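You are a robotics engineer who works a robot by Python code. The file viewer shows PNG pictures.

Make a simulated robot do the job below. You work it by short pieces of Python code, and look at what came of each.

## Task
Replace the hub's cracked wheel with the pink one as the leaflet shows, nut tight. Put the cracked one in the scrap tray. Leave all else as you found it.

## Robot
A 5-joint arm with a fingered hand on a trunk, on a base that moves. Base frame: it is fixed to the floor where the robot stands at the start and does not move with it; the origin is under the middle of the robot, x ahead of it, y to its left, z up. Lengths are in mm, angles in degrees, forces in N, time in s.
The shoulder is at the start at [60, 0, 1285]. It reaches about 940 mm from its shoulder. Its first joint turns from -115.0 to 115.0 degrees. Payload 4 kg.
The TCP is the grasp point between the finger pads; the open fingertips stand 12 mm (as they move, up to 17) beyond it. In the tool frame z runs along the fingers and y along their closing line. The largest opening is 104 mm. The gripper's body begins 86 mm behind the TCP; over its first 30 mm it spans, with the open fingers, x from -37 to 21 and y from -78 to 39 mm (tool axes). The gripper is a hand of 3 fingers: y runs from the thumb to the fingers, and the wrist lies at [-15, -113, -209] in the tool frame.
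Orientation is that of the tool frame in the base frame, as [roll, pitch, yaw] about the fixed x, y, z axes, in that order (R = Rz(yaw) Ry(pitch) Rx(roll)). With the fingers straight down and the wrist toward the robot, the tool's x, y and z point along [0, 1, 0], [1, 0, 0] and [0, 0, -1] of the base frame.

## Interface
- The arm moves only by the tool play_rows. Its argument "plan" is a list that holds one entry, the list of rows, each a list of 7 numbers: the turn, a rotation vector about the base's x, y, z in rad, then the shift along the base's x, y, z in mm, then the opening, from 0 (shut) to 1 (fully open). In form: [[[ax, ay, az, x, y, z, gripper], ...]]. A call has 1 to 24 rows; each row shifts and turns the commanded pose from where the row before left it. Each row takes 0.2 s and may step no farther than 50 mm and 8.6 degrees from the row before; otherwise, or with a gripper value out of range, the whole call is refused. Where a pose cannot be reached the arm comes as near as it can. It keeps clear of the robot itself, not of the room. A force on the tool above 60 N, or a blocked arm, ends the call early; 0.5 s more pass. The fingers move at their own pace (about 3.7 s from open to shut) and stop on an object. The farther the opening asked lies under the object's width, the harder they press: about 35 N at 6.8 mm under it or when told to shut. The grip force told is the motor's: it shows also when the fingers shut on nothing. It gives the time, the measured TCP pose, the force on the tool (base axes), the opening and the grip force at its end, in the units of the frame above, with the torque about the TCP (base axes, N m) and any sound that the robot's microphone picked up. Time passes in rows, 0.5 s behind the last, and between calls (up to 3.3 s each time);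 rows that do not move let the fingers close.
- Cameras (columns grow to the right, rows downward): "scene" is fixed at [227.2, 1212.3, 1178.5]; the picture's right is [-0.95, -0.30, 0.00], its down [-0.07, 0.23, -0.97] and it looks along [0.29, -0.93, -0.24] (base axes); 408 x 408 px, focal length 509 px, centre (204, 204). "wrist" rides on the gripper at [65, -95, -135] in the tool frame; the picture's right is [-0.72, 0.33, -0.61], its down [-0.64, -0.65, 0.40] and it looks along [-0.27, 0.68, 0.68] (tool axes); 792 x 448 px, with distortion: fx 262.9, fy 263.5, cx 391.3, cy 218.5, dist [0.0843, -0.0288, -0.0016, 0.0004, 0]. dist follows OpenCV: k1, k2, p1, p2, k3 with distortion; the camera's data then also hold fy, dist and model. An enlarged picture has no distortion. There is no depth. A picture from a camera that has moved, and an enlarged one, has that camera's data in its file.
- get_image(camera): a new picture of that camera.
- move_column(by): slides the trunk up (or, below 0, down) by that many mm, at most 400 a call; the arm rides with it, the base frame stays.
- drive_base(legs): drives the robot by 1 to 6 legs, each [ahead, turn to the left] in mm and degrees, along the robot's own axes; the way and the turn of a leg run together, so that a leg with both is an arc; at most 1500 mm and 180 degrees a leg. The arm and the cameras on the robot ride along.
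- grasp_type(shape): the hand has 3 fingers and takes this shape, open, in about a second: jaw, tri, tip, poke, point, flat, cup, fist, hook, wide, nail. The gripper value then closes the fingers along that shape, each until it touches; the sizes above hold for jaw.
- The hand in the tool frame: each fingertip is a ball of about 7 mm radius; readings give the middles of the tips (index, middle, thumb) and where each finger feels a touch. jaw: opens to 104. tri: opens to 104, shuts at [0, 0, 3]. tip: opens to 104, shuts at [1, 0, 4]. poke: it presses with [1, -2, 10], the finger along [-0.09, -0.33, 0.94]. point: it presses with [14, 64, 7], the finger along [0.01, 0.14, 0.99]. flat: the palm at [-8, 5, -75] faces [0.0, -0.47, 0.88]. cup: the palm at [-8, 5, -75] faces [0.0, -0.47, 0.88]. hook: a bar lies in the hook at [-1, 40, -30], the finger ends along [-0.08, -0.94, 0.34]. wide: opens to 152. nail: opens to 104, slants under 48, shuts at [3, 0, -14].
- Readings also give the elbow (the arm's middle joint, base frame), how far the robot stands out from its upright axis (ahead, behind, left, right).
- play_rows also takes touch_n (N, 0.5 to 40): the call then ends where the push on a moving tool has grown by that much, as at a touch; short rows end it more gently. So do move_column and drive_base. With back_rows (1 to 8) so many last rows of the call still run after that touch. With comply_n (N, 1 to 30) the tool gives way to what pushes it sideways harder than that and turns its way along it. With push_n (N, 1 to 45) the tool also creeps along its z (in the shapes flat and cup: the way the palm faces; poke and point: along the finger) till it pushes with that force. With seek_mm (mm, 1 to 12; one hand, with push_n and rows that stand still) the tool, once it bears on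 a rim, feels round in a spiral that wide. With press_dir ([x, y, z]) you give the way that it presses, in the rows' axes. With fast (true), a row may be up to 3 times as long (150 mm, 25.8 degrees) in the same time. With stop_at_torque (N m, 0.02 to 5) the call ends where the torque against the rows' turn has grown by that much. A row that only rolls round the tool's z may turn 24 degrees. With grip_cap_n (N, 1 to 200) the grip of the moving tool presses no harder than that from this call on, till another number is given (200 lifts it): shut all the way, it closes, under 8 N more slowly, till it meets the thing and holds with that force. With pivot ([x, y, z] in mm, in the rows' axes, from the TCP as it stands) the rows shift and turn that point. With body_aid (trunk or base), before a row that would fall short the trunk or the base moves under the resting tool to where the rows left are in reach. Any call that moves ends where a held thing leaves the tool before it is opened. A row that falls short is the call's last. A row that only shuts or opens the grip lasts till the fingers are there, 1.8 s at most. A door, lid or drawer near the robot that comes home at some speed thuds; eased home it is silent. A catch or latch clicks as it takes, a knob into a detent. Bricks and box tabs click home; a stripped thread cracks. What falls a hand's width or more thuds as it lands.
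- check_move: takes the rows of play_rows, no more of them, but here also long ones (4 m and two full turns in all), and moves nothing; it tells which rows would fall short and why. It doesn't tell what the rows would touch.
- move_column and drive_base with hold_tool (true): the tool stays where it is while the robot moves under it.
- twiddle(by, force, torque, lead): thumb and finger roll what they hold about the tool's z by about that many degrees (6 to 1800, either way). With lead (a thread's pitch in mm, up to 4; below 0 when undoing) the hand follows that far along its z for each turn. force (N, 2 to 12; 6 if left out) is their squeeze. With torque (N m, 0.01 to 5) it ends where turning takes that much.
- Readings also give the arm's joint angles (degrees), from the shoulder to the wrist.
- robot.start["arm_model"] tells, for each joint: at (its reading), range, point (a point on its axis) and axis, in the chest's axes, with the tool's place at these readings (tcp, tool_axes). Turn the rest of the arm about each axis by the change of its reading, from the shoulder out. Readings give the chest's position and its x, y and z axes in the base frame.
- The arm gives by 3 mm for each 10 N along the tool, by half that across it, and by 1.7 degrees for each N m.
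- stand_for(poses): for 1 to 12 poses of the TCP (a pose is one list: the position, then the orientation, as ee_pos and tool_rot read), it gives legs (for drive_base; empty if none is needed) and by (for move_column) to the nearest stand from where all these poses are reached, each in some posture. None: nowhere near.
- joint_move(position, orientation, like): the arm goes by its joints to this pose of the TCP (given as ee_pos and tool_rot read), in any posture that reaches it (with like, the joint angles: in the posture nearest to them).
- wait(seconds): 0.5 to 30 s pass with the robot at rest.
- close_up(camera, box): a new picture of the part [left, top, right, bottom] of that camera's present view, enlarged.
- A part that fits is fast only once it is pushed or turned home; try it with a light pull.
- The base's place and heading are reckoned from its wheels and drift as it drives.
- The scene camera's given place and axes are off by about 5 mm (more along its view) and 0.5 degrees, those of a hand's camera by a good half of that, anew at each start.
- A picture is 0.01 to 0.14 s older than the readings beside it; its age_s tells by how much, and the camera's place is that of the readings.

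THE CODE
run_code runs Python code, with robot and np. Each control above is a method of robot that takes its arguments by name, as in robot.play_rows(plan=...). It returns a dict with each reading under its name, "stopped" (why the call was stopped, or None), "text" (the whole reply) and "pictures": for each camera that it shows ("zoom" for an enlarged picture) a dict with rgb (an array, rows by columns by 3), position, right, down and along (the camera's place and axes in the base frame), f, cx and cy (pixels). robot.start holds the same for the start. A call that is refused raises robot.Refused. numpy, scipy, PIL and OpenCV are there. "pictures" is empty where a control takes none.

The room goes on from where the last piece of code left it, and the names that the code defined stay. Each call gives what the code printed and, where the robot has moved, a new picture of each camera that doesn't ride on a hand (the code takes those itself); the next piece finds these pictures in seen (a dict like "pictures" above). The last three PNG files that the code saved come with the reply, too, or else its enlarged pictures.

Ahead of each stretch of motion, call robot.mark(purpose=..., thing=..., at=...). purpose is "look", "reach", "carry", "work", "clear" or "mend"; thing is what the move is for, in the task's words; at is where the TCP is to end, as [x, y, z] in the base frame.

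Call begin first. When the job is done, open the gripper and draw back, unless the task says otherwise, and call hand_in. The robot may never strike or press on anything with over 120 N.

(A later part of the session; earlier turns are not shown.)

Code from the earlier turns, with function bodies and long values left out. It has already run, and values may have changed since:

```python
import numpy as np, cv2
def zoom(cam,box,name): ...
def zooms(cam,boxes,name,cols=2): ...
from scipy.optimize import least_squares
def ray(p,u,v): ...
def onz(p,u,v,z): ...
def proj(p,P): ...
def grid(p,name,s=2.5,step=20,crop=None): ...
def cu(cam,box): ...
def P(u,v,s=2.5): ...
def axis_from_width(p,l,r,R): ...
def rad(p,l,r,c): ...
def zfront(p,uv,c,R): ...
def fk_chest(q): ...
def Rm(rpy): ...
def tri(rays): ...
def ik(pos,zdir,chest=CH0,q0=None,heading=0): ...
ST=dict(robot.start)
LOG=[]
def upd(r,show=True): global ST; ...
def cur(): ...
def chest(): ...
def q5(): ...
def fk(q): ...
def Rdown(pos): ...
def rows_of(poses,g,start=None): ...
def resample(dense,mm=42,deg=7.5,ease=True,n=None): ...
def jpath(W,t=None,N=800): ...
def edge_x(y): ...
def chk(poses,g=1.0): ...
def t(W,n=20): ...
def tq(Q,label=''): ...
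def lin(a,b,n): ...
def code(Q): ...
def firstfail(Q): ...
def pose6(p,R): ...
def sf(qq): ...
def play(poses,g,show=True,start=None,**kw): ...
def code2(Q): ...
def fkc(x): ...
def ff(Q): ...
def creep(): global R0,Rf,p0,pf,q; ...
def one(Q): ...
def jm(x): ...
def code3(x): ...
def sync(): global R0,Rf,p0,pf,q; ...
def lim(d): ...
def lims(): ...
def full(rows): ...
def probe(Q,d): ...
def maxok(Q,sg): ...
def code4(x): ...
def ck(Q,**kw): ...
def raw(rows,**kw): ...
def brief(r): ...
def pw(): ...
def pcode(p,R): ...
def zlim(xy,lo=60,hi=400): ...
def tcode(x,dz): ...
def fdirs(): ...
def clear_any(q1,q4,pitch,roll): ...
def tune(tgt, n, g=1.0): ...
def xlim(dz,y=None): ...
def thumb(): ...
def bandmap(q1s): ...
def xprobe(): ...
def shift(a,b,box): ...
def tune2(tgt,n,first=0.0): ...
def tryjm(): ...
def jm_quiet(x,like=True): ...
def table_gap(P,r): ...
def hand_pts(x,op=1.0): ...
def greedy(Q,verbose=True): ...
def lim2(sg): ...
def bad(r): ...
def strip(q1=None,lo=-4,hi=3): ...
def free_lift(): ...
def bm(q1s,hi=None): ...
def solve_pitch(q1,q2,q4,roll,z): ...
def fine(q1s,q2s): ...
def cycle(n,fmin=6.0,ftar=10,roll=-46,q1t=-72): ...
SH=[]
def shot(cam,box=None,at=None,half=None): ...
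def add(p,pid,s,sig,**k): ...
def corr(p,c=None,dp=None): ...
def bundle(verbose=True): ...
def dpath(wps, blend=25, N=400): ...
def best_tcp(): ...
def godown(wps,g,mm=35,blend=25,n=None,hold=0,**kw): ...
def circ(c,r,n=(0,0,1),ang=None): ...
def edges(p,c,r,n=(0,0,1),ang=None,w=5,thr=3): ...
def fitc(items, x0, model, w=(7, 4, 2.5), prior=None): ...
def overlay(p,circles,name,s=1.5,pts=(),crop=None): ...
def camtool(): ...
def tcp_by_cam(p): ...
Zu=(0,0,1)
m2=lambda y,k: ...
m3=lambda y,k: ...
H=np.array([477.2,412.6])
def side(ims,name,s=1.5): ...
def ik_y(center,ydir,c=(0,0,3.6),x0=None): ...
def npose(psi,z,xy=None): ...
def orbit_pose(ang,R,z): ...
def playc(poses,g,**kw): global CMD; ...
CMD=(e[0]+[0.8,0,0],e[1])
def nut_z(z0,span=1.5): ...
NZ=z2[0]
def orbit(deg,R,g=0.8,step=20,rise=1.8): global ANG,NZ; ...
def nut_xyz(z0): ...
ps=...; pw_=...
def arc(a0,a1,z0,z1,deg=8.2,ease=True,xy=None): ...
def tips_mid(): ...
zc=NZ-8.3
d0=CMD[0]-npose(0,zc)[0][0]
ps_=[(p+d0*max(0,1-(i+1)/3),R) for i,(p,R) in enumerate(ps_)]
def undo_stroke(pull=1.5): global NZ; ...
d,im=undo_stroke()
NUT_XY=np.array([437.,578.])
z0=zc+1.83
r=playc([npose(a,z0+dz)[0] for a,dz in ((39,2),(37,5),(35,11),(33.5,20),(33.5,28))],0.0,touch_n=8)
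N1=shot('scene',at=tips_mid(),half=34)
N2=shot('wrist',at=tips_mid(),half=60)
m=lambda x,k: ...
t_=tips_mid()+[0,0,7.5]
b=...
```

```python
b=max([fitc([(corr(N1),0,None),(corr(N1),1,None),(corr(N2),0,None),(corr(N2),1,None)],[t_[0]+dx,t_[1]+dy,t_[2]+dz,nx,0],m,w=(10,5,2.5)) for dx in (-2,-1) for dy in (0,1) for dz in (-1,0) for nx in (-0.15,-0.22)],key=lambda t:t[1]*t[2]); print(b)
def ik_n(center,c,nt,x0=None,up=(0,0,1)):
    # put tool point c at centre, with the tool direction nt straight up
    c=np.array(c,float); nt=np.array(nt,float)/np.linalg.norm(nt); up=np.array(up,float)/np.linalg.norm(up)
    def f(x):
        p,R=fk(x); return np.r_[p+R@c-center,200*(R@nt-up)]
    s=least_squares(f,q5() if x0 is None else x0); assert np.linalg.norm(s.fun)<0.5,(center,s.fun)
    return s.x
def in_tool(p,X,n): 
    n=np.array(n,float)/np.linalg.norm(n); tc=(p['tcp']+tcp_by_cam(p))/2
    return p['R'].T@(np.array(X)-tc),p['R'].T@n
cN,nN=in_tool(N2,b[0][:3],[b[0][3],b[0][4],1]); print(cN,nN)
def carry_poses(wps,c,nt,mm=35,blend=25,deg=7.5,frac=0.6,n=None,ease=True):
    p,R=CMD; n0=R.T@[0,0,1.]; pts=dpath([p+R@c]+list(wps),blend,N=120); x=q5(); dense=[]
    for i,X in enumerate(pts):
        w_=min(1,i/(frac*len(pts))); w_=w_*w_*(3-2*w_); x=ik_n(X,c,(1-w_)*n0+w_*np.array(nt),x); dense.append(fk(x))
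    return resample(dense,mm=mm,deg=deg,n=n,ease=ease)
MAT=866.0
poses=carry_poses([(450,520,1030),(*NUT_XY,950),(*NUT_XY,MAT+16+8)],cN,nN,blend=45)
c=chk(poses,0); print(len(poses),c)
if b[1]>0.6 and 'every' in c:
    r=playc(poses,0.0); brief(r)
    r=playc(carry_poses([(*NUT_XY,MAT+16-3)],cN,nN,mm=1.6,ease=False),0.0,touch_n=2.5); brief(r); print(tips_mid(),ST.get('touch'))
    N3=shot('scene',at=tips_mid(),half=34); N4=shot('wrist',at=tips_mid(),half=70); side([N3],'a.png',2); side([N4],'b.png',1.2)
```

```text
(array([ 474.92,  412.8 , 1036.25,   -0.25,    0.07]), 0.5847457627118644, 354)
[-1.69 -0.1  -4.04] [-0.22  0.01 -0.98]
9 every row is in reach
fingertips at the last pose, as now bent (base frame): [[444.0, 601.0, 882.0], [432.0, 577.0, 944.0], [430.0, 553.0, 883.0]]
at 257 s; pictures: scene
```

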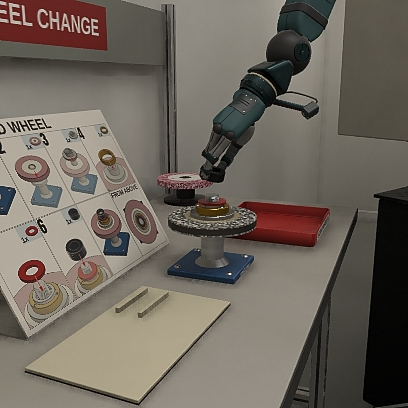

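```python
overlay(corr(N2),[m(b[0],0),m(b[0],1)],'c.png',1.0)
r=playc(poses,0.0); brief(r)
if not bad(r):
    r=playc(carry_poses([(*NUT_XY,MAT+16-3)],cN,nN,mm=1.6,ease=False),0.0,touch_n=2.5); brief(r); print(tips_mid(),ST.get('touch'))
    N3=shot('scene',at=tips_mid(),half=34); N4=shot('wrist',at=tips_mid(),half=70); side([N3],'a.png',2); side([N4],'b.png',1.2)
```

```text
t 259.6 q [-56.9  73.7  71.   -3.4 -20. ] tcp [434.9, 578.8, 885.8] [-180.0, 12.3, 162.8] F [0.4, 0.5, -1.2] open 34.7 []
STOPPED: stopped in row 7: the force on the tool changed by as much as was asked; the commanded pose now lies on the row's line, as far along as the tool got
t 261.4 q [-56.8  75.   69.8  -3.5 -20.1] tcp [435.9, 578.9, 878.3] [-180.0, 12.3, 162.8] F [0.5, -0.6, 0.4] open 34.1 ["stopped in row 7: the force on the tool changed by as much as was asked; the commanded pose now lies on the row's line, as far along as the tool got"]
[435.24 577.74 875.17] [[0.6, 19.5, 3.9], None, [0.6, -20.3, 2.7]]
at 261 s; pictures: scene, c.png, a.png, b.png
```

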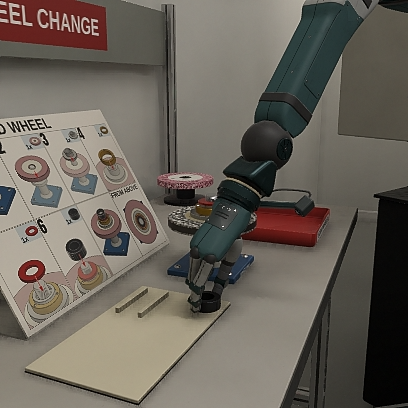

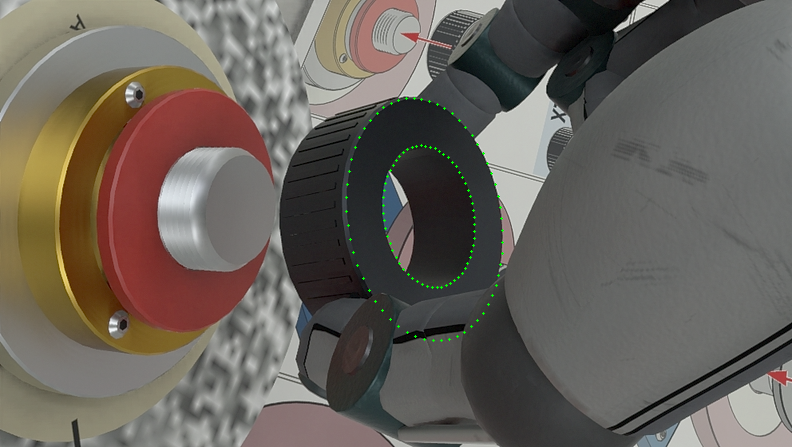

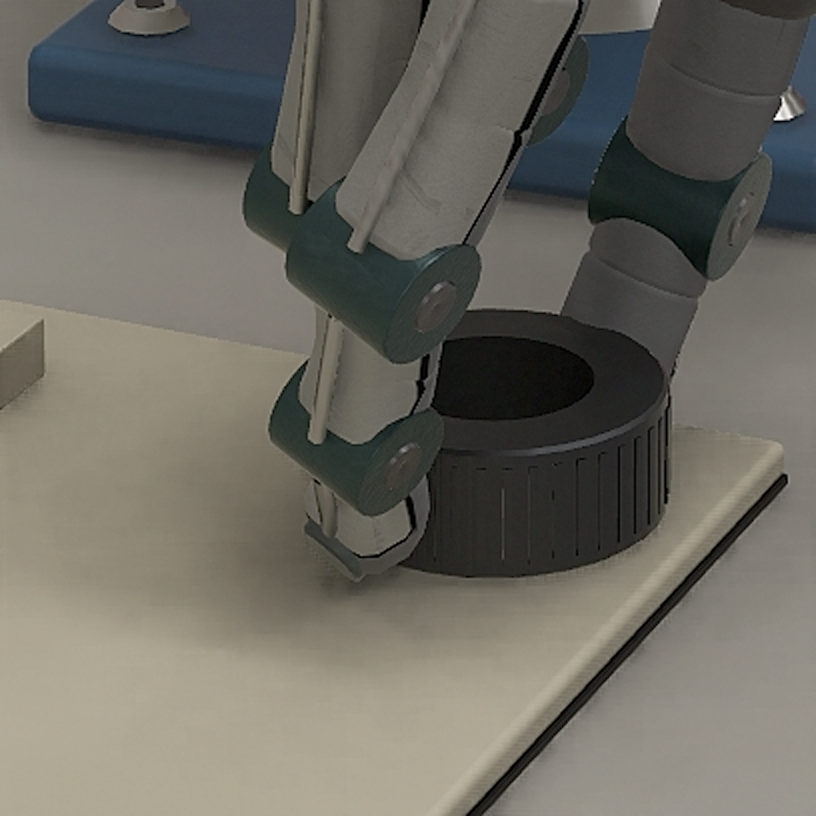

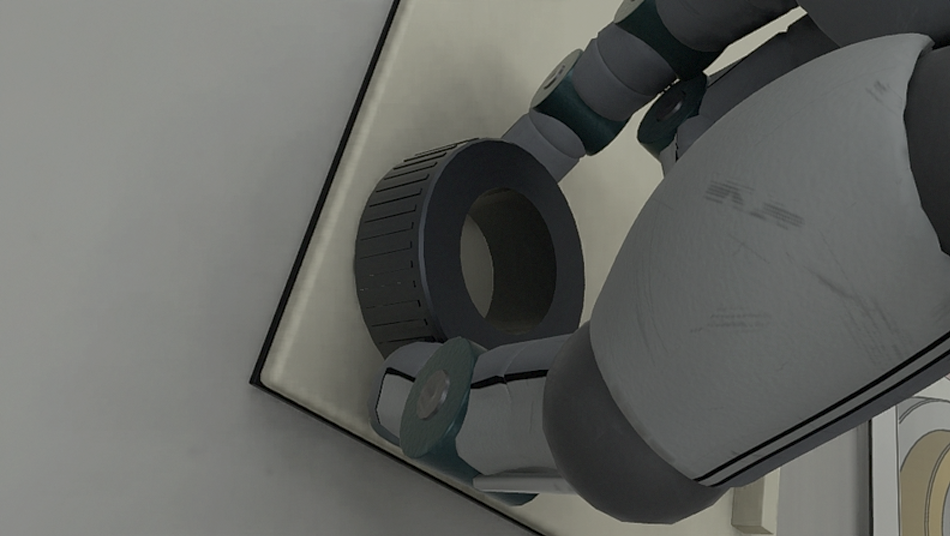

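```python
NDOWN=np.array([0,0,-1.]); C0=np.zeros(3)
def go(wps,g,c=C0,nt=NDOWN,mm=35,blend=30,hold=0,pre=0,frac=0.6,ease=True,**kw):
    poses=[CMD]*pre+carry_poses(wps,c,nt,mm=mm,blend=blend,frac=frac,ease=ease); poses+=[poses[-1]]*hold
    r=playc(poses,g(len(poses)) if callable(g) else g,**kw); brief(r); return r
robot.mark(purpose='clear',thing='nut',at=[436,579,930])
r=playc([CMD],0.56)
robot.mark(purpose='reach',thing='red washer',at=[477.2,412.6,986.3])
r=go([(436,579,950),(450,520,1025),(*H,1025),(*H,1000)],0.58,blend=40)
N5=shot('scene',at=(436,578,878),half=34)
mN=lambda x,k:((x[0],x[1],882.0),(12.17,20.73)[k],Zu)
bn=fitc([(corr(N5),0,None),(corr(N5),1,None)],[436,578],mN,w=(10,5,2.5)); print('nut on mat',bn)
def hub_offset(p,circles):
    # where the hand camera sees the hub's axis, against the known place
    mm_=lambda x,k:((x[0],x[1],circles[k][0]+x[2]),circles[k][1],Zu)
    b=fitc([(corr(p),k,c[2] if len(c)>2 else None) for k,c in enumerate(circles)],[*H,0],mm_,w=(10,5,2.5),prior=lambda y:np.array([y[2]*2])); return b,[mm_(b[0],k) for k in range(len(circles))]
E1=shot('wrist',at=(*H,985),half=75); E2=shot('scene',at=(*H,990),half=34)
b,cs=hub_offset(E1,[(957.1,46.87),(993.74,10.48)]); print(b,'tcp true',tcp_by_cam(E1)-(b[0]-[*H,0]),CMD[0])
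overlay(corr(E1),cs,'b.png',1.2); side([E2,N5],'a.png',1.5)
```

```text
t 265.2 q [-43.1  47.3 105.   -9.2   0.1] tcp [476.6, 411.5, 998.9] [-180.0, -0.2, 132.9] F [0.0, 0.1, -0.8] open 62.1 []
nut on mat (array([436.22, 576.48]), 0.8511627906976744, 215)
(array([476.9 , 412.04,   0.62]), 0.9, 190) tcp true [478.3  412.45 998.85] [ 477.2  412.6 1000. ]
at 265 s; pictures: scene, b.png, a.png
```

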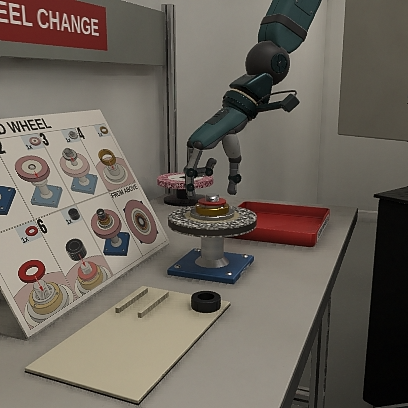

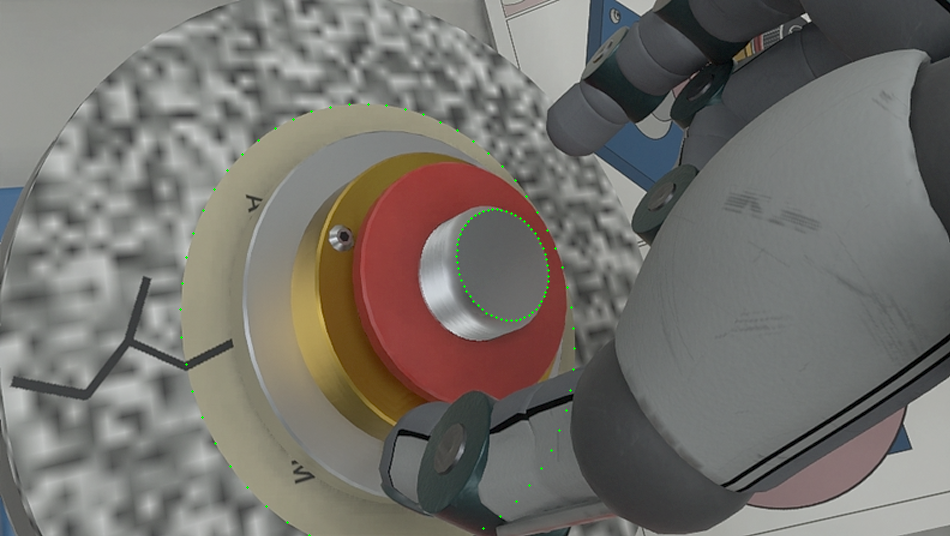

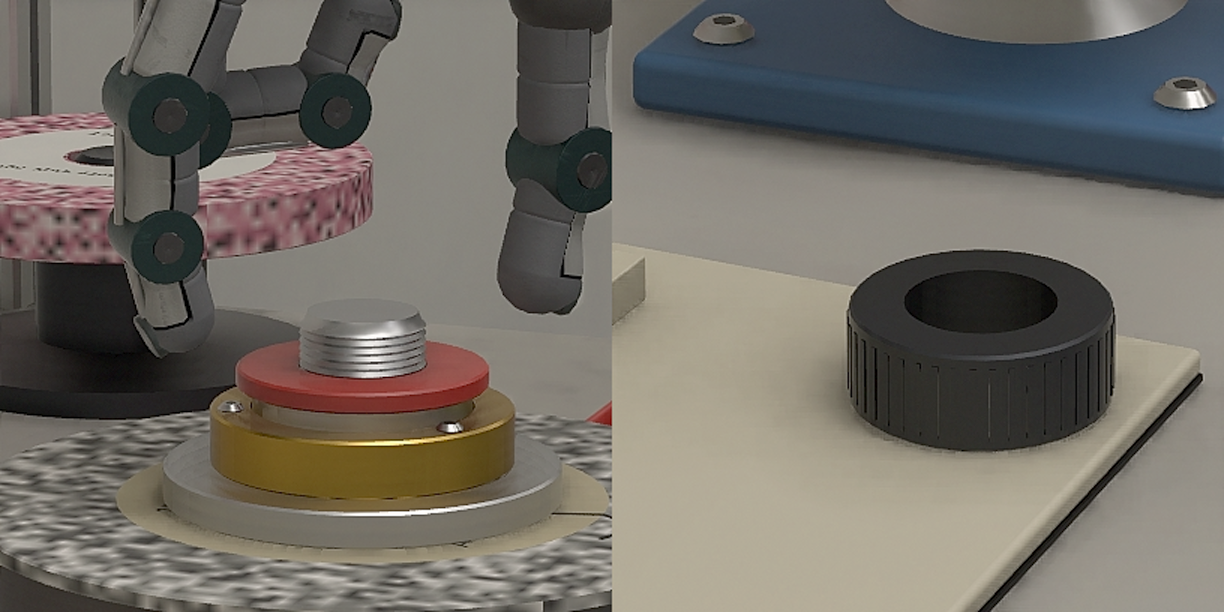

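```python
CT=camtool(); print(CT)
def tcp_by_cam(p): return p['position']-p['R']@CT
def rebase(p,b):
    global CMD
    t=tcp_by_cam(p)-(b[0][:3]-[*H,0]); print('rebase by',t-CMD[0]); CMD=(t,CMD[1])
rebase(E1,b)
r=go([(*H,986.0)],0.56,mm=7)
r=playc([CMD]*2,0.0,grip_cap_n=7); brief(r); print(ST['fingertips'],ST.get('touch'),ST['finger_force'])
F1=shot('scene',at=(*H,990),half=34); F2=shot('wrist',at=(*H,985),half=75)
robot.mark(purpose='carry',thing='red washer',at=[436.2,576.5,889])
r=go([(*H,1004)],0.0,mm=3,touch_n=5)
F3=shot('scene',at=(*H,995),half=34); F4=shot('wrist',at=(*H,995),half=75); side([F1,F3],'a.png'); side([F2,F4],'b.png',1.1)
```

```text
[  65.21  -94.55 -134.3 ]
rebase by [ 0.63 -0.6  -0.85]
t 266.3 q [-43.2  49.1 104.4 -10.4   0.1] tcp [477.6, 412.1, 986.4] [-179.9, -0.2, 133.0] F [0.6, -0.3, -0.2] open 58.6 []
t 268.2 q [-43.2  49.  104.3 -10.3   0.1] tcp [478.1, 412.6, 986.7] [-179.9, -0.2, 133.0] F [1.6, 0.2, 0.5] open 40.1 []
[[0.0, 27.6, 4.5], [-9.1, -2.4, -54.3], [0.1, -29.4, 2.9]] [[0.9, 22.6, 5.1], None, [0.1, -24.6, 5.0]] 6.8
STOPPED: stopped in row 6: the held thing left the tool; the commanded pose is now the measured one
t 269.6 q [-43.1  47.2 105.1  -9.3   0.1] tcp [476.5, 412.0, 1001.4] [-180.0, -0.2, 133.0] F [-0.1, 0.7, 0.5] open 26.7 ['stopped in row 6: the held thing left the tool; the commanded pose is now the measured one']
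at 270 s; pictures: scene, a.png, b.png
```

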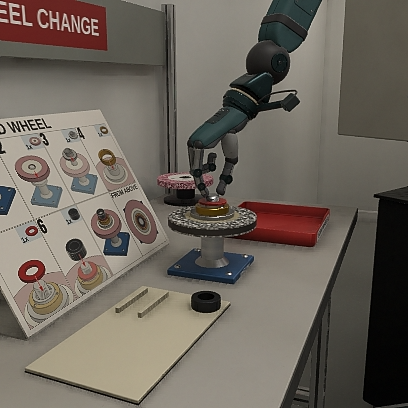

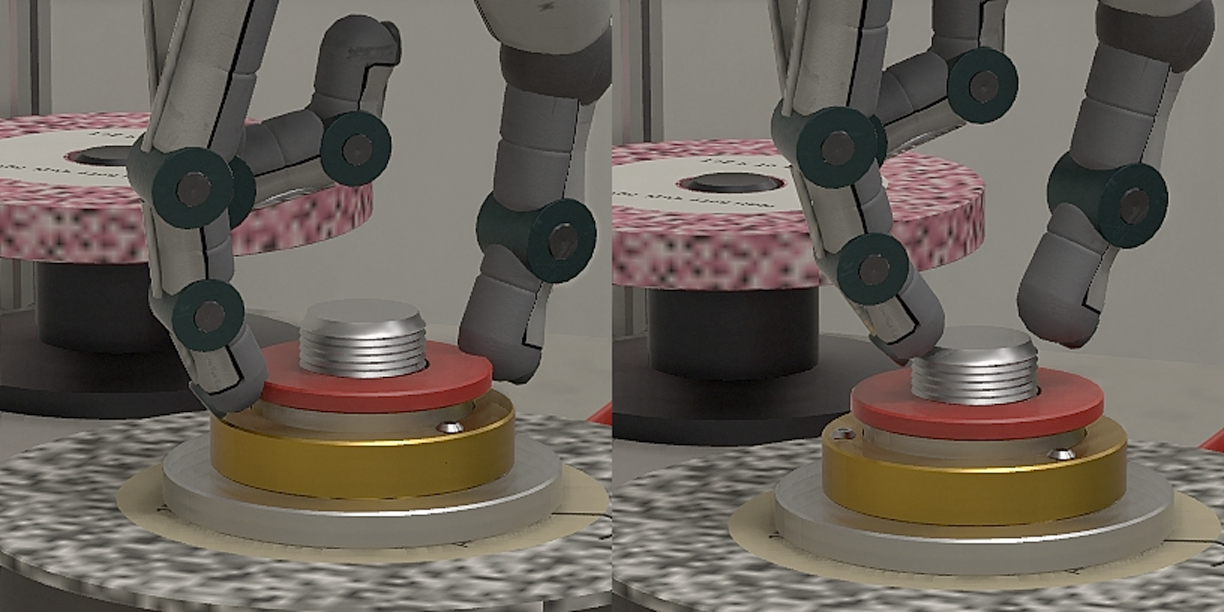

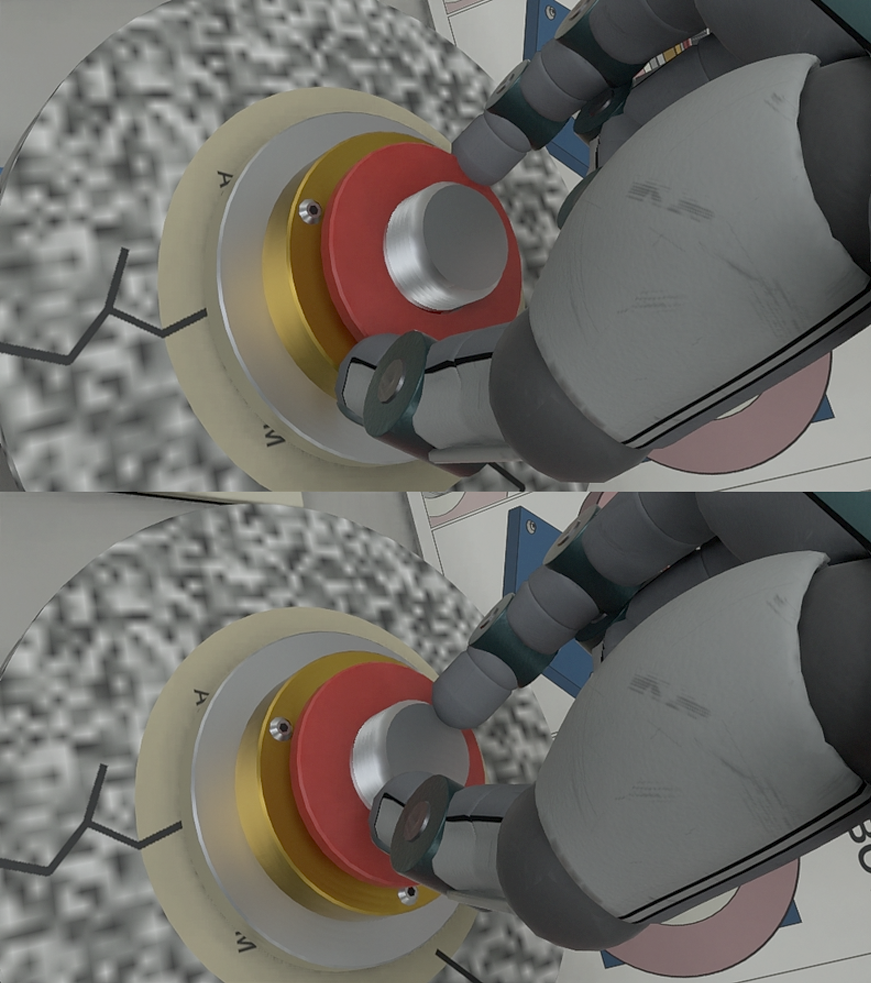

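```python
CP=np.array([0.1,-0.8,3.6]); NL=np.array([0,0.021,-1.0])   # pinch centre; 'up' that levels the two tips
robot.mark(purpose='mend',thing='red washer',at=[477.8,413.1,985.3])
b,cs=hub_offset(F4,[(957.1,46.87),(993.74,10.48)]); rebase(F4,b)
r=playc([CMD],0.54)
r=go([(*H,981.6)],0.54,c=CP,nt=NL,mm=7)
r=playc([CMD]*2,0.0,grip_cap_n=9); brief(r); print(ST['fingertips'],ST.get('touch'),ST['finger_force'],ST['mean force'],tips_mid())
F1=shot('scene',at=(*H,990),half=34); F2=shot('wrist',at=(*H,985),half=75); side([F1],'a.png',2.2); side([F2],'b.png',1.2)
```

```text
rebase by [ 0.8  -0.27 -1.63]
t 272.6 q [-43.2  49.3 105.  -12.6   0.1] tcp [477.8, 412.2, 984.8] [178.7, -0.1, 133.1] F [0.3, 0.6, -0.3] open 55.1 []
t 274.3 q [-43.1  49.3 104.9 -12.5   0. ] tcp [478.2, 412.2, 985.1] [178.7, -0.1, 133.1] F [1.0, 1.0, 0.2] open 40.4 []
[[0.1, 27.7, 4.0], [-8.0, -3.3, -53.7], [-0.8, -28.9, 3.1]] [[1.2, 22.0, 4.1], None, [-0.1, -23.6, 3.9]] 8.8 [-0.17, -0.18, 0.09] [478.06 411.59 981.54]
at 274 s; pictures: scene, a.png, b.png
```

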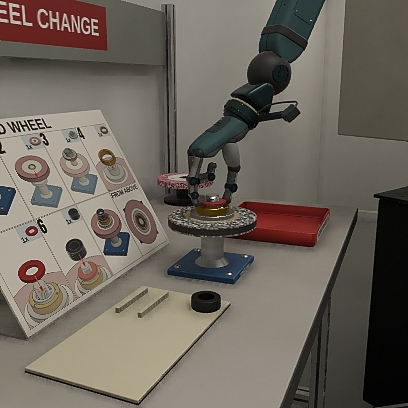

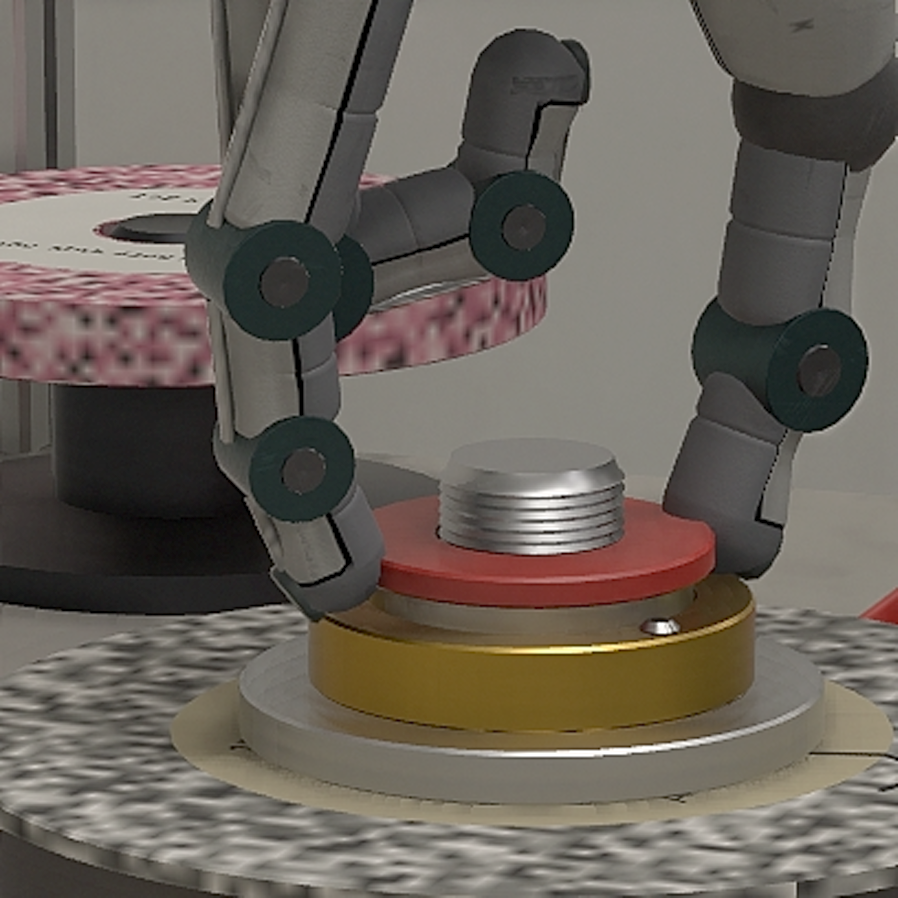

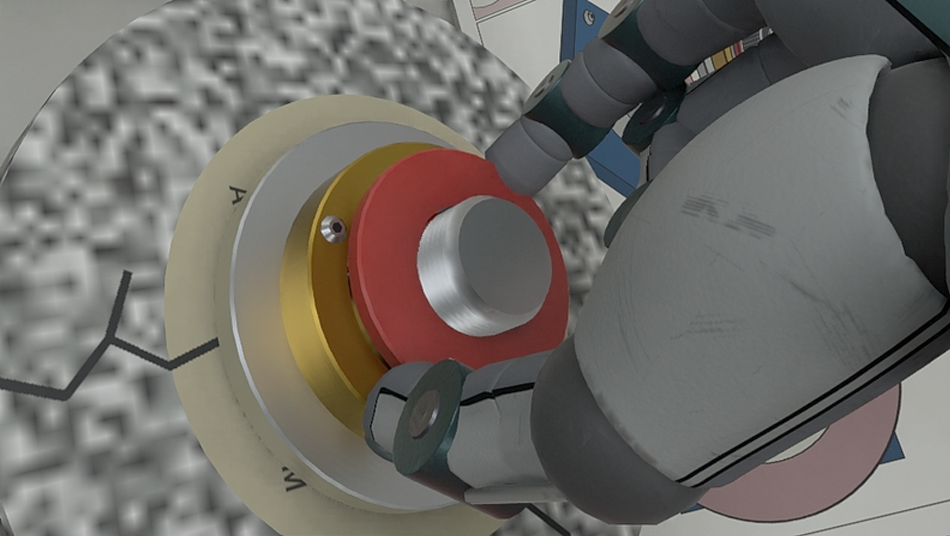

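```python
robot.mark(purpose='carry',thing='red washer',at=[436.2,576.5,888])
r=go([(*H,987)],0.0,c=CP,nt=NL,mm=2.5,touch_n=4); print(ST.get('touch'),ST['fingertips'])
F3=shot('scene',at=(*H,990),half=34)
if not bad(r) and abs(ST['touch'][2][2]-ST['fingertips'][2][2])<2.2:
    r=go([(*H,1003)],0.0,c=CP,nt=NL,mm=3.5,touch_n=4); print(ST.get('touch'),ST['fingertips'])
F5=shot('scene',at=(*H,995),half=34); F4=shot('wrist',at=(*H,995),half=75); side([F3,F5],'a.png'); side([F4],'b.png',1.2)
```

```text
t 275.6 q [-43.2  48.5 105.3 -12.1   0.1] tcp [476.8, 412.4, 991.1] [178.7, -0.1, 133.1] F [0.2, -1.5, -1.4] open 40.4 []
[[1.4, 22.0, 3.9], None, [-0.3, -23.9, 2.8]] [[0.8, 27.3, 4.3], [-7.9, -3.5, -59.1], [-0.8, -28.9, 3.1]]
t 277.0 q [-43.1  46.3 106.  -10.6   0. ] tcp [479.3, 413.9, 1007.1] [178.7, -0.1, 133.1] F [-0.1, 0.5, -0.5] open 40.1 []
[[1.3, 21.8, 3.6], None, [1.2, -23.6, 2.9]] [[0.8, 27.3, 4.3], [-7.9, -3.5, -59.1], [1.4, -29.3, 2.9]]
at 277 s; pictures: scene, a.png, b.png
```

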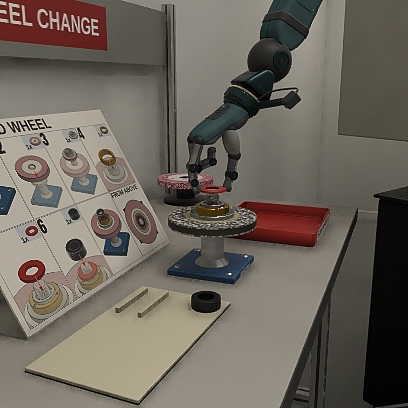

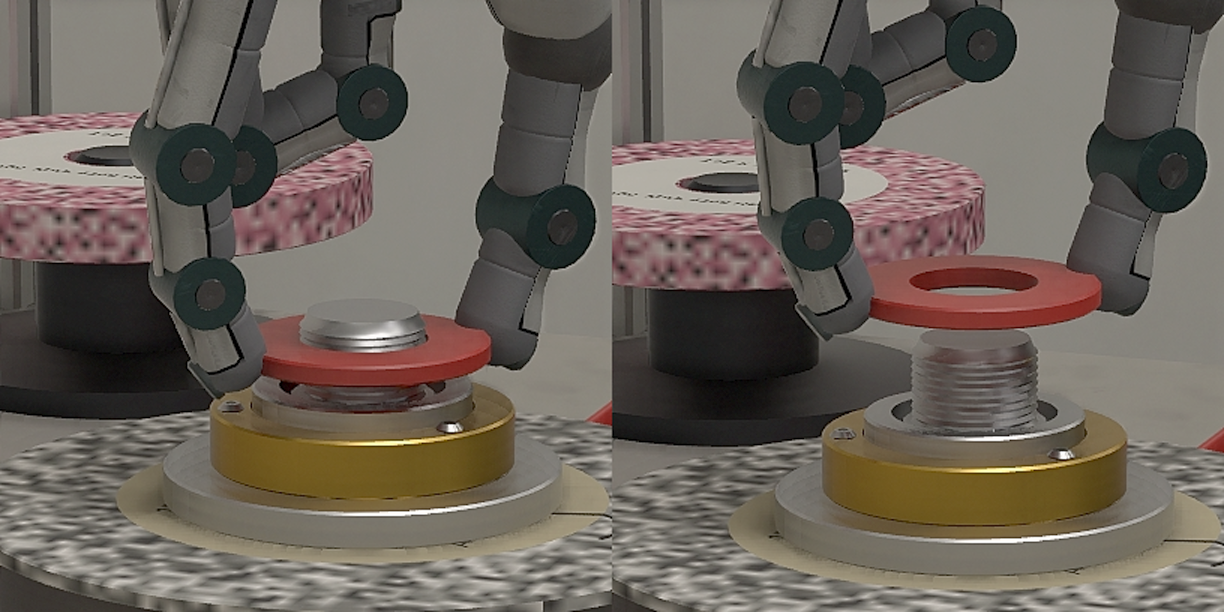

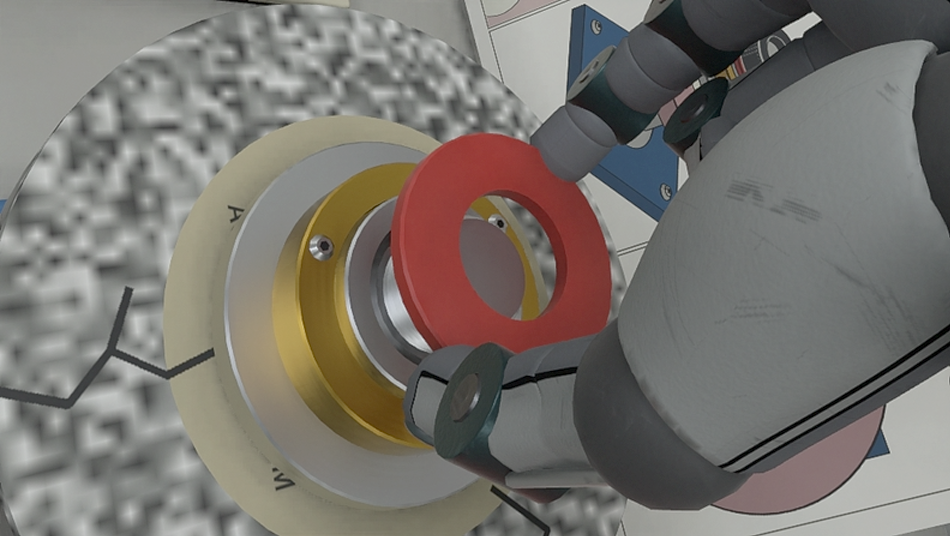

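```python
mW=lambda x,k:((x[0],x[1],x[2]),x[5+k],(x[3],x[4],1))
bw=fitc([(corr(F5),0,None),(corr(F5),1,None),(corr(F4),0,None),(corr(F4),1,None)],[*H,1004.7,0,0,12.4,23.4],mW,w=(8,4,2.5)); print('washer',bw)
NUT_XY=np.array([436.2,576.5])
r=go([(*H,1018),(452,520,1010),(*NUT_XY,940),(*NUT_XY,890)],0.0,c=CP,nt=NL,blend=40,mm=30)
def washer_on(z0,xy):
    ps=shot('scene',at=(*xy,z0),half=34); pw_=shot('wrist',at=(*xy,z0),half=70)
    mm_=lambda x,k:((x[0],x[1],x[2]),bw[0][5+k],(x[3],x[4],1))
    b=max([fitc([(corr(ps),0,None),(corr(ps),1,None),(corr(pw_),0,None),(corr(pw_),1,None)],[xy[0]+dx,xy[1],z0+dz,0,0],mm_,w=(8,4,2.5)) for dx in (-1,1) for dz in (-1,1)],key=lambda t:t[1]*t[2]); return b,ps,pw_
b,ps,pw_=washer_on(891.7,NUT_XY); print(b)
if not bad(r) and b[1]>0.45 and np.linalg.norm(b[0][:2]-NUT_XY)<4:
    d=NUT_XY-b[0][:2]; zt=890-(b[0][2]-3.5-882)-0.3
    WASH_CMD=np.array([*(NUT_XY+d),zt])
    r=go([WASH_CMD],0.0,c=CP,nt=NL,mm=2.2,touch_n=2.5); print(ST.get('touch'))
side([ps,shot('scene',at=(*NUT_XY,885),half=34)],'a.png'); side([shot('wrist',at=(*NUT_XY,885),half=70)],'b.png',1.2)
```

```text
washer (array([ 477.43,  412.59, 1004.2 ,   -0.01,    0.01,   12.23,   23.77]), 0.7846153846153846, 325)
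t 279.5 q [-55.7  72.6  72.   -2.7   0. ] tcp [435.2, 576.5, 893.5] [178.9, 0.0, 145.7] F [-0.7, -0.2, -0.5] open 40.0 []
(array([435.4 , 577.92, 891.98,   0.  ,   0.01]), 0.7175324675324676, 308)
t 280.7 q [-55.5  73.4  71.3  -2.9  -0.2] tcp [437.6, 575.6, 887.7] [178.9, 0.1, 145.7] F [-0.5, 0.5, 2.4] open 40.1 []
[[1.1, 22.6, 3.9], None, [0.9, -23.5, 3.0]]
at 281 s; pictures: scene, a.png, b.png
```

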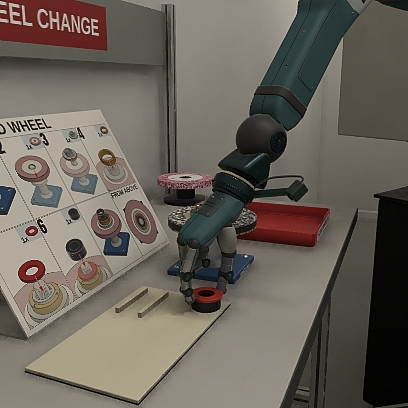

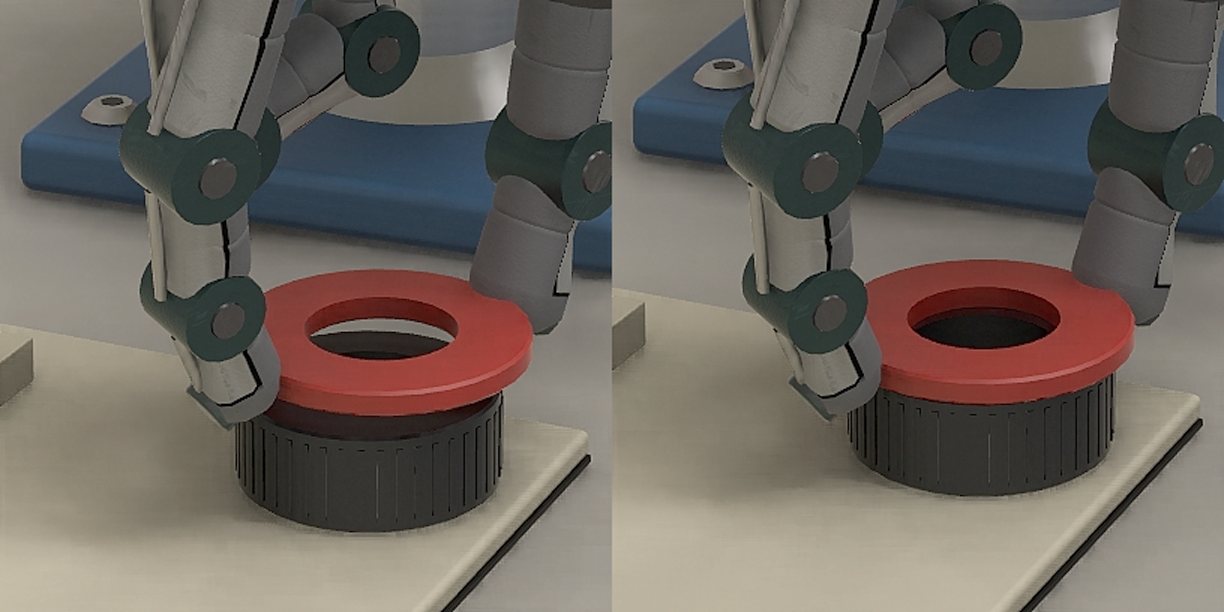

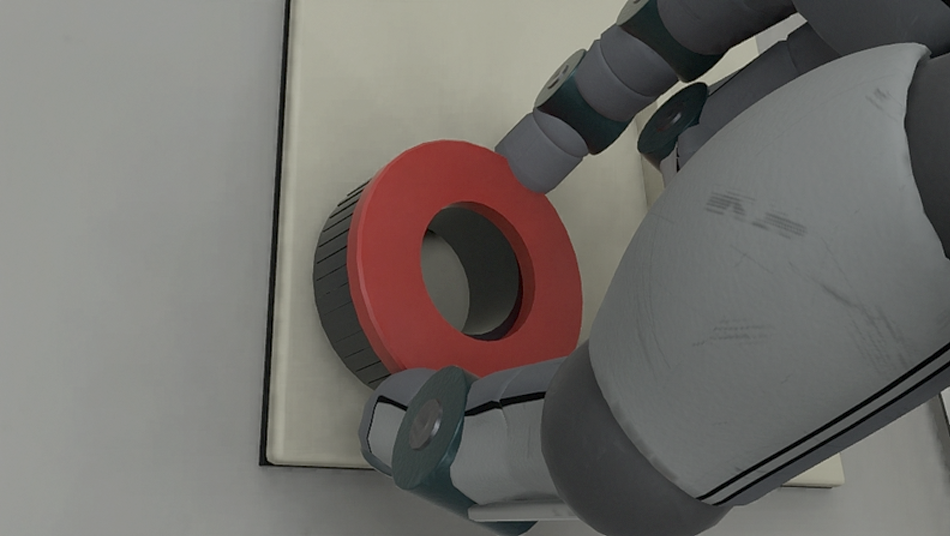

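```python
WASH_REF=SH[-1]; WASH_POSE=CMD
robot.mark(purpose='clear',thing='red washer',at=[437,576,930])
r=playc([CMD],0.58)
robot.mark(purpose='reach',thing='brass ring',at=[477.8,413.1,976.8])
r=go([(*WASH_CMD[:2],950),(450,520,1018),(*H,1018),(*H,988)],lambda n:np.linspace(0.62,0.66,n),c=CP,nt=NL,blend=40)
E1=shot('wrist',at=(*H,980),half=80)
b,cs=hub_offset(E1,[(957.1,46.87),(993.74,10.48)]); print(b)
if b[1]>0.6 and np.abs(b[0]-[*H,0]).max()<3:
    rebase(E1,b)
    r=go([(*H,973.0)],0.64,c=CP,nt=NL,mm=6,touch_n=4)
    r=playc([CMD]*2,0.0,grip_cap_n=12); brief(r); print(ST['fingertips'],ST.get('touch'),ST['finger_force'],ST['mean force'],tips_mid())
F1=shot('scene',at=(*H,985),half=34); F2=shot('wrist',at=(*H,980),half=80); side([F1,shot('scene',at=(*NUT_XY,885),half=34)],'a.png',1.5); side([F2],'b.png',1.2)
```

```text
t 284.4 q [-43.   48.2 105.6 -12.1  -0.2] tcp [479.9, 411.9, 992.7] [178.6, 0.1, 133.1] F [0.0, -0.4, 0.6] open 69.5 []
(array([475.97, 411.89,   0.93]), 0.882051282051282, 195)
rebase by [ 1.36 -2.07  0.91]
t 285.7 q [-43.3  50.7 104.5 -13.5   0.1] tcp [476.5, 414.9, 977.1] [178.6, -0.2, 133.3] F [0.0, -0.3, 0.0] open 68.5 []
t 287.6 q [-43.3  50.7 104.5 -13.5   0.1] tcp [476.5, 414.9, 977.1] [178.7, -0.2, 133.3] F [-0.9, -0.1, -0.5] open 50.0 []
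[[0.3, 30.9, 3.8], [-8.1, -2.8, -54.8], [0.2, -34.7, 3.3]] [[0.3, 27.3, 3.1], None, [1.3, -30.0, 3.1]] 12.1 [0.01, -0.11, -0.17] [475.   413.84 973.51]
at 288 s; pictures: scene, a.png, b.png
```

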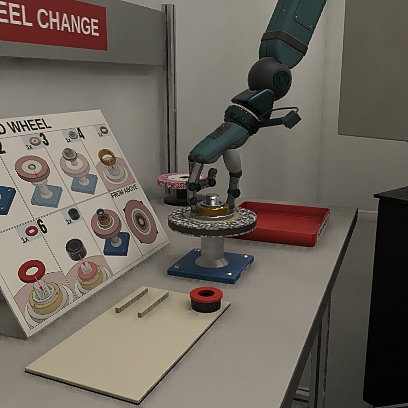

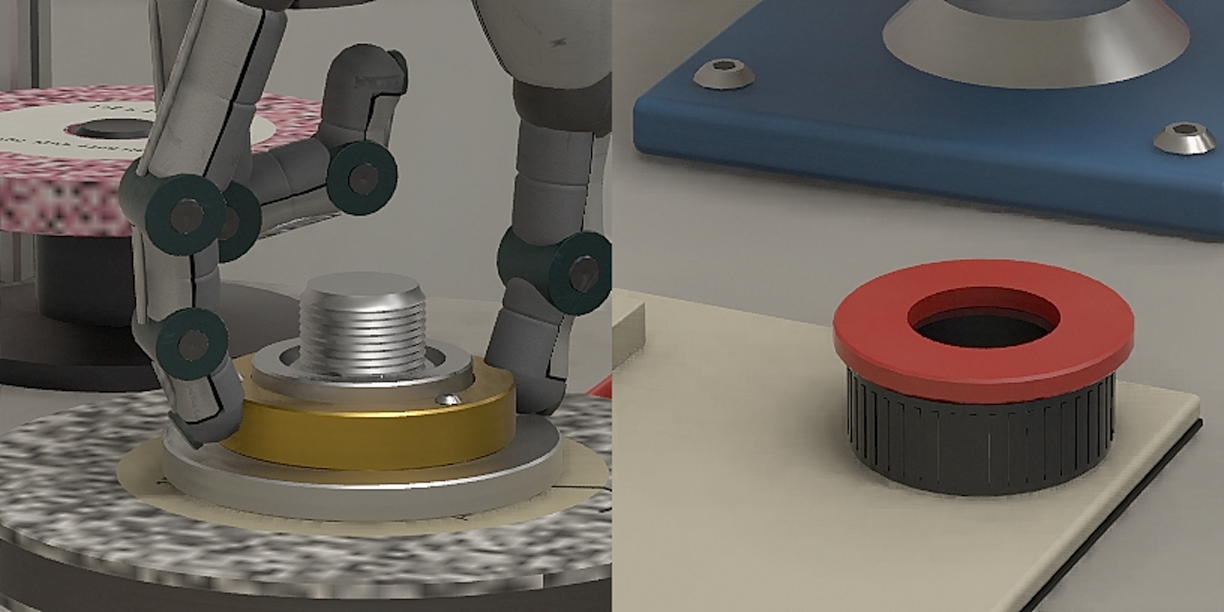

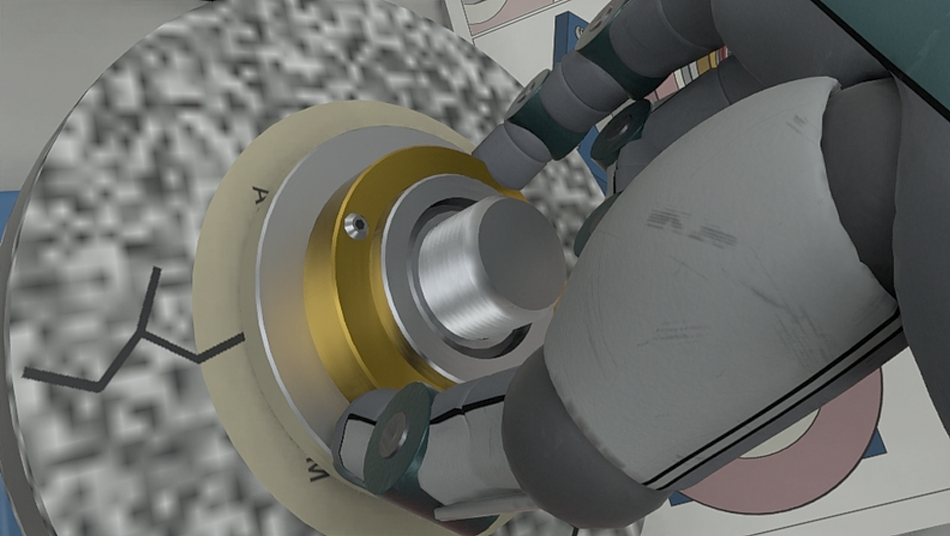

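```python
RING_XY=np.array([452.,655.])
robot.mark(purpose='carry',thing='brass ring',at=[452,655,878])
r=go([(*H,992)],0.0,c=CP,nt=NL,mm=3.5,touch_n=5); print(ST.get('touch'),ST['fingertips'])
G1=shot('scene',at=(*H,990),half=34); G2=shot('wrist',at=(*H,990),half=80)
br=fitc([(corr(G1),0,None),(corr(G1),1,None),(corr(G2),0,None),(corr(G2),1,None)],[*H,994,0,0,21,28.5],mW,w=(8,4,2.5)); print('ring',br)
overlay(corr(G1),[mW(br[0],0),mW(br[0],1)],'a.png',2); overlay(corr(G2),[mW(br[0],0),mW(br[0],1)],'b.png',1.2)
```

```text
t 289.4 q [-43.4  47.9 105.3 -11.6   0.2] tcp [477.7, 416.1, 996.1] [178.6, -0.2, 133.4] F [-0.2, 0.2, -2.1] open 49.5 []
[[0.0, 27.5, 3.9], None, [0.6, -29.6, 3.8]] [[0.3, 30.9, 3.8], [-8.3, -1.6, -59.3], [0.2, -34.7, 3.3]]
ring (array([478.22, 413.85, 995.1 ,  -0.  ,  -0.02,  21.64,  28.91]), 0.6828478964401294, 309)
at 289 s; pictures: scene, a.png, b.png
```

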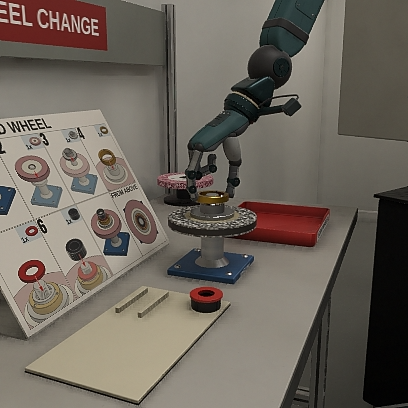

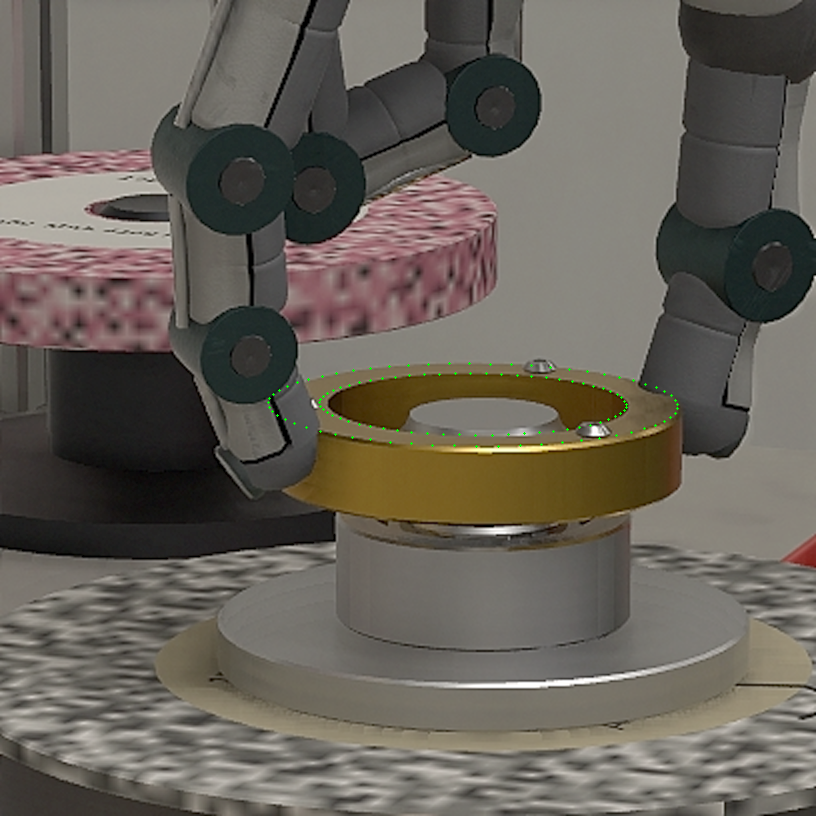

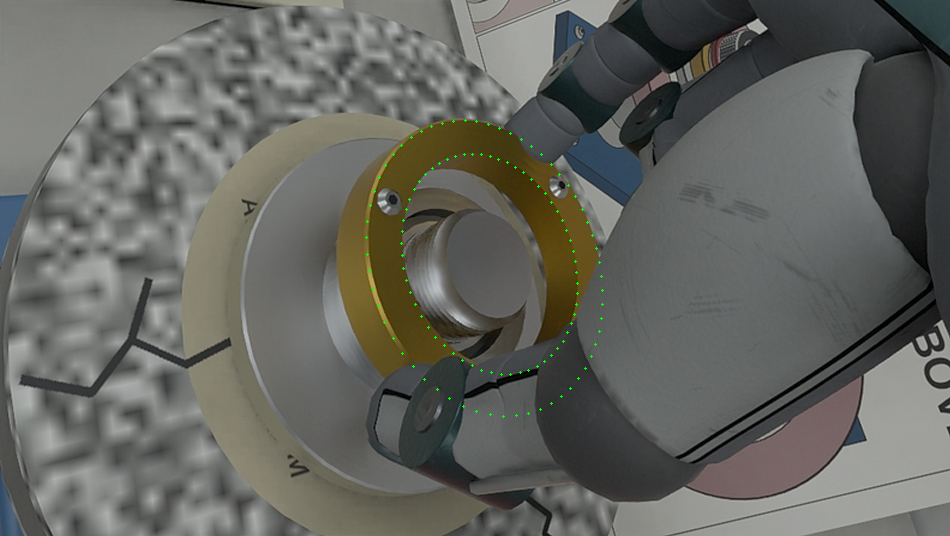

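```python
r=go([(*H,1025),(460,520,1015),(*RING_XY,945),(*RING_XY,881)],0.0,c=CP,nt=NL,blend=35,mm=32)
r=go([(*RING_XY,872)],0.0,c=CP,nt=NL,mm=1.8,ease=False,touch_n=3); print(ST.get('touch'),tips_mid())
RING_REF=shot('wrist',at=(*RING_XY,875),half=80); G3=shot('scene',at=(*RING_XY,875),half=40); RING_POSE=CMD
side([G3],'a.png',1.8); side([RING_REF],'b.png',1.1)
if 'force on the tool changed' in str(r['stopped']) and tips_mid()[2]<878:
    robot.mark(purpose='clear',thing='brass ring',at=[452,655,930])
    r=playc([CMD],0.66)
    robot.mark(purpose='reach',thing='flange',at=[477.6,413,978])
    CPF=np.array([0.1,-0.4,3.6])
    r=go([(*tips_mid()[:2],950),(460,520,1018),(*H,1018),(*H,988)],lambda n:np.r_[[0.66]*4,np.linspace(0.66,0.54,n-4)],c=CPF,nt=NL,blend=40)
    E1=shot('wrist',at=(*H,980),half=80)
    b,cs=hub_offset(E1,[(957.1,46.87),(993.74,10.48)]); print(b,tcp_by_cam(E1)-(b[0]-[*H,0])-CMD[0])
    overlay(corr(E1),cs,'c.png',1.1)
```

```text
t 292.2 q [-58.1  88.5  38.2  15.    0.2] tcp [451.9, 656.8, 885.6] [178.7, -0.1, 148.0] F [-0.2, 0.2, -1.8] open 49.5 []
STOPPED: stopped in row 5: the force on the tool changed by as much as was asked; the commanded pose now lies on the row's line, as far along as the tool got
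t 293.9 q [-58.1  89.9  36.5  15.3   0.3] tcp [451.4, 657.1, 878.9] [178.8, -0.3, 147.9] F [-0.6, -0.2, 0.6] open 49.5 ["stopped in row 5: the force on the tool changed by as much as was asked; the commanded pose now lies on the row's line, as far along as the tool got"]
[[0.2, 26.7, 3.7], None, [-0.1, -31.2, 3.3]] [450.2  655.7  875.31]
t 298.1 q [-43.3  48.4 105.4 -12.2  -0.4] tcp [476.6, 413.1, 991.3] [178.6, 0.3, 133.6] F [0.9, 1.0, -0.3] open 56.9 []
(array([476.9 , 413.64,   0.49]), 0.8878048780487805, 205) [-0.13  0.04 -0.11]
at 298 s; pictures: scene, a.png, b.png, c.png
```

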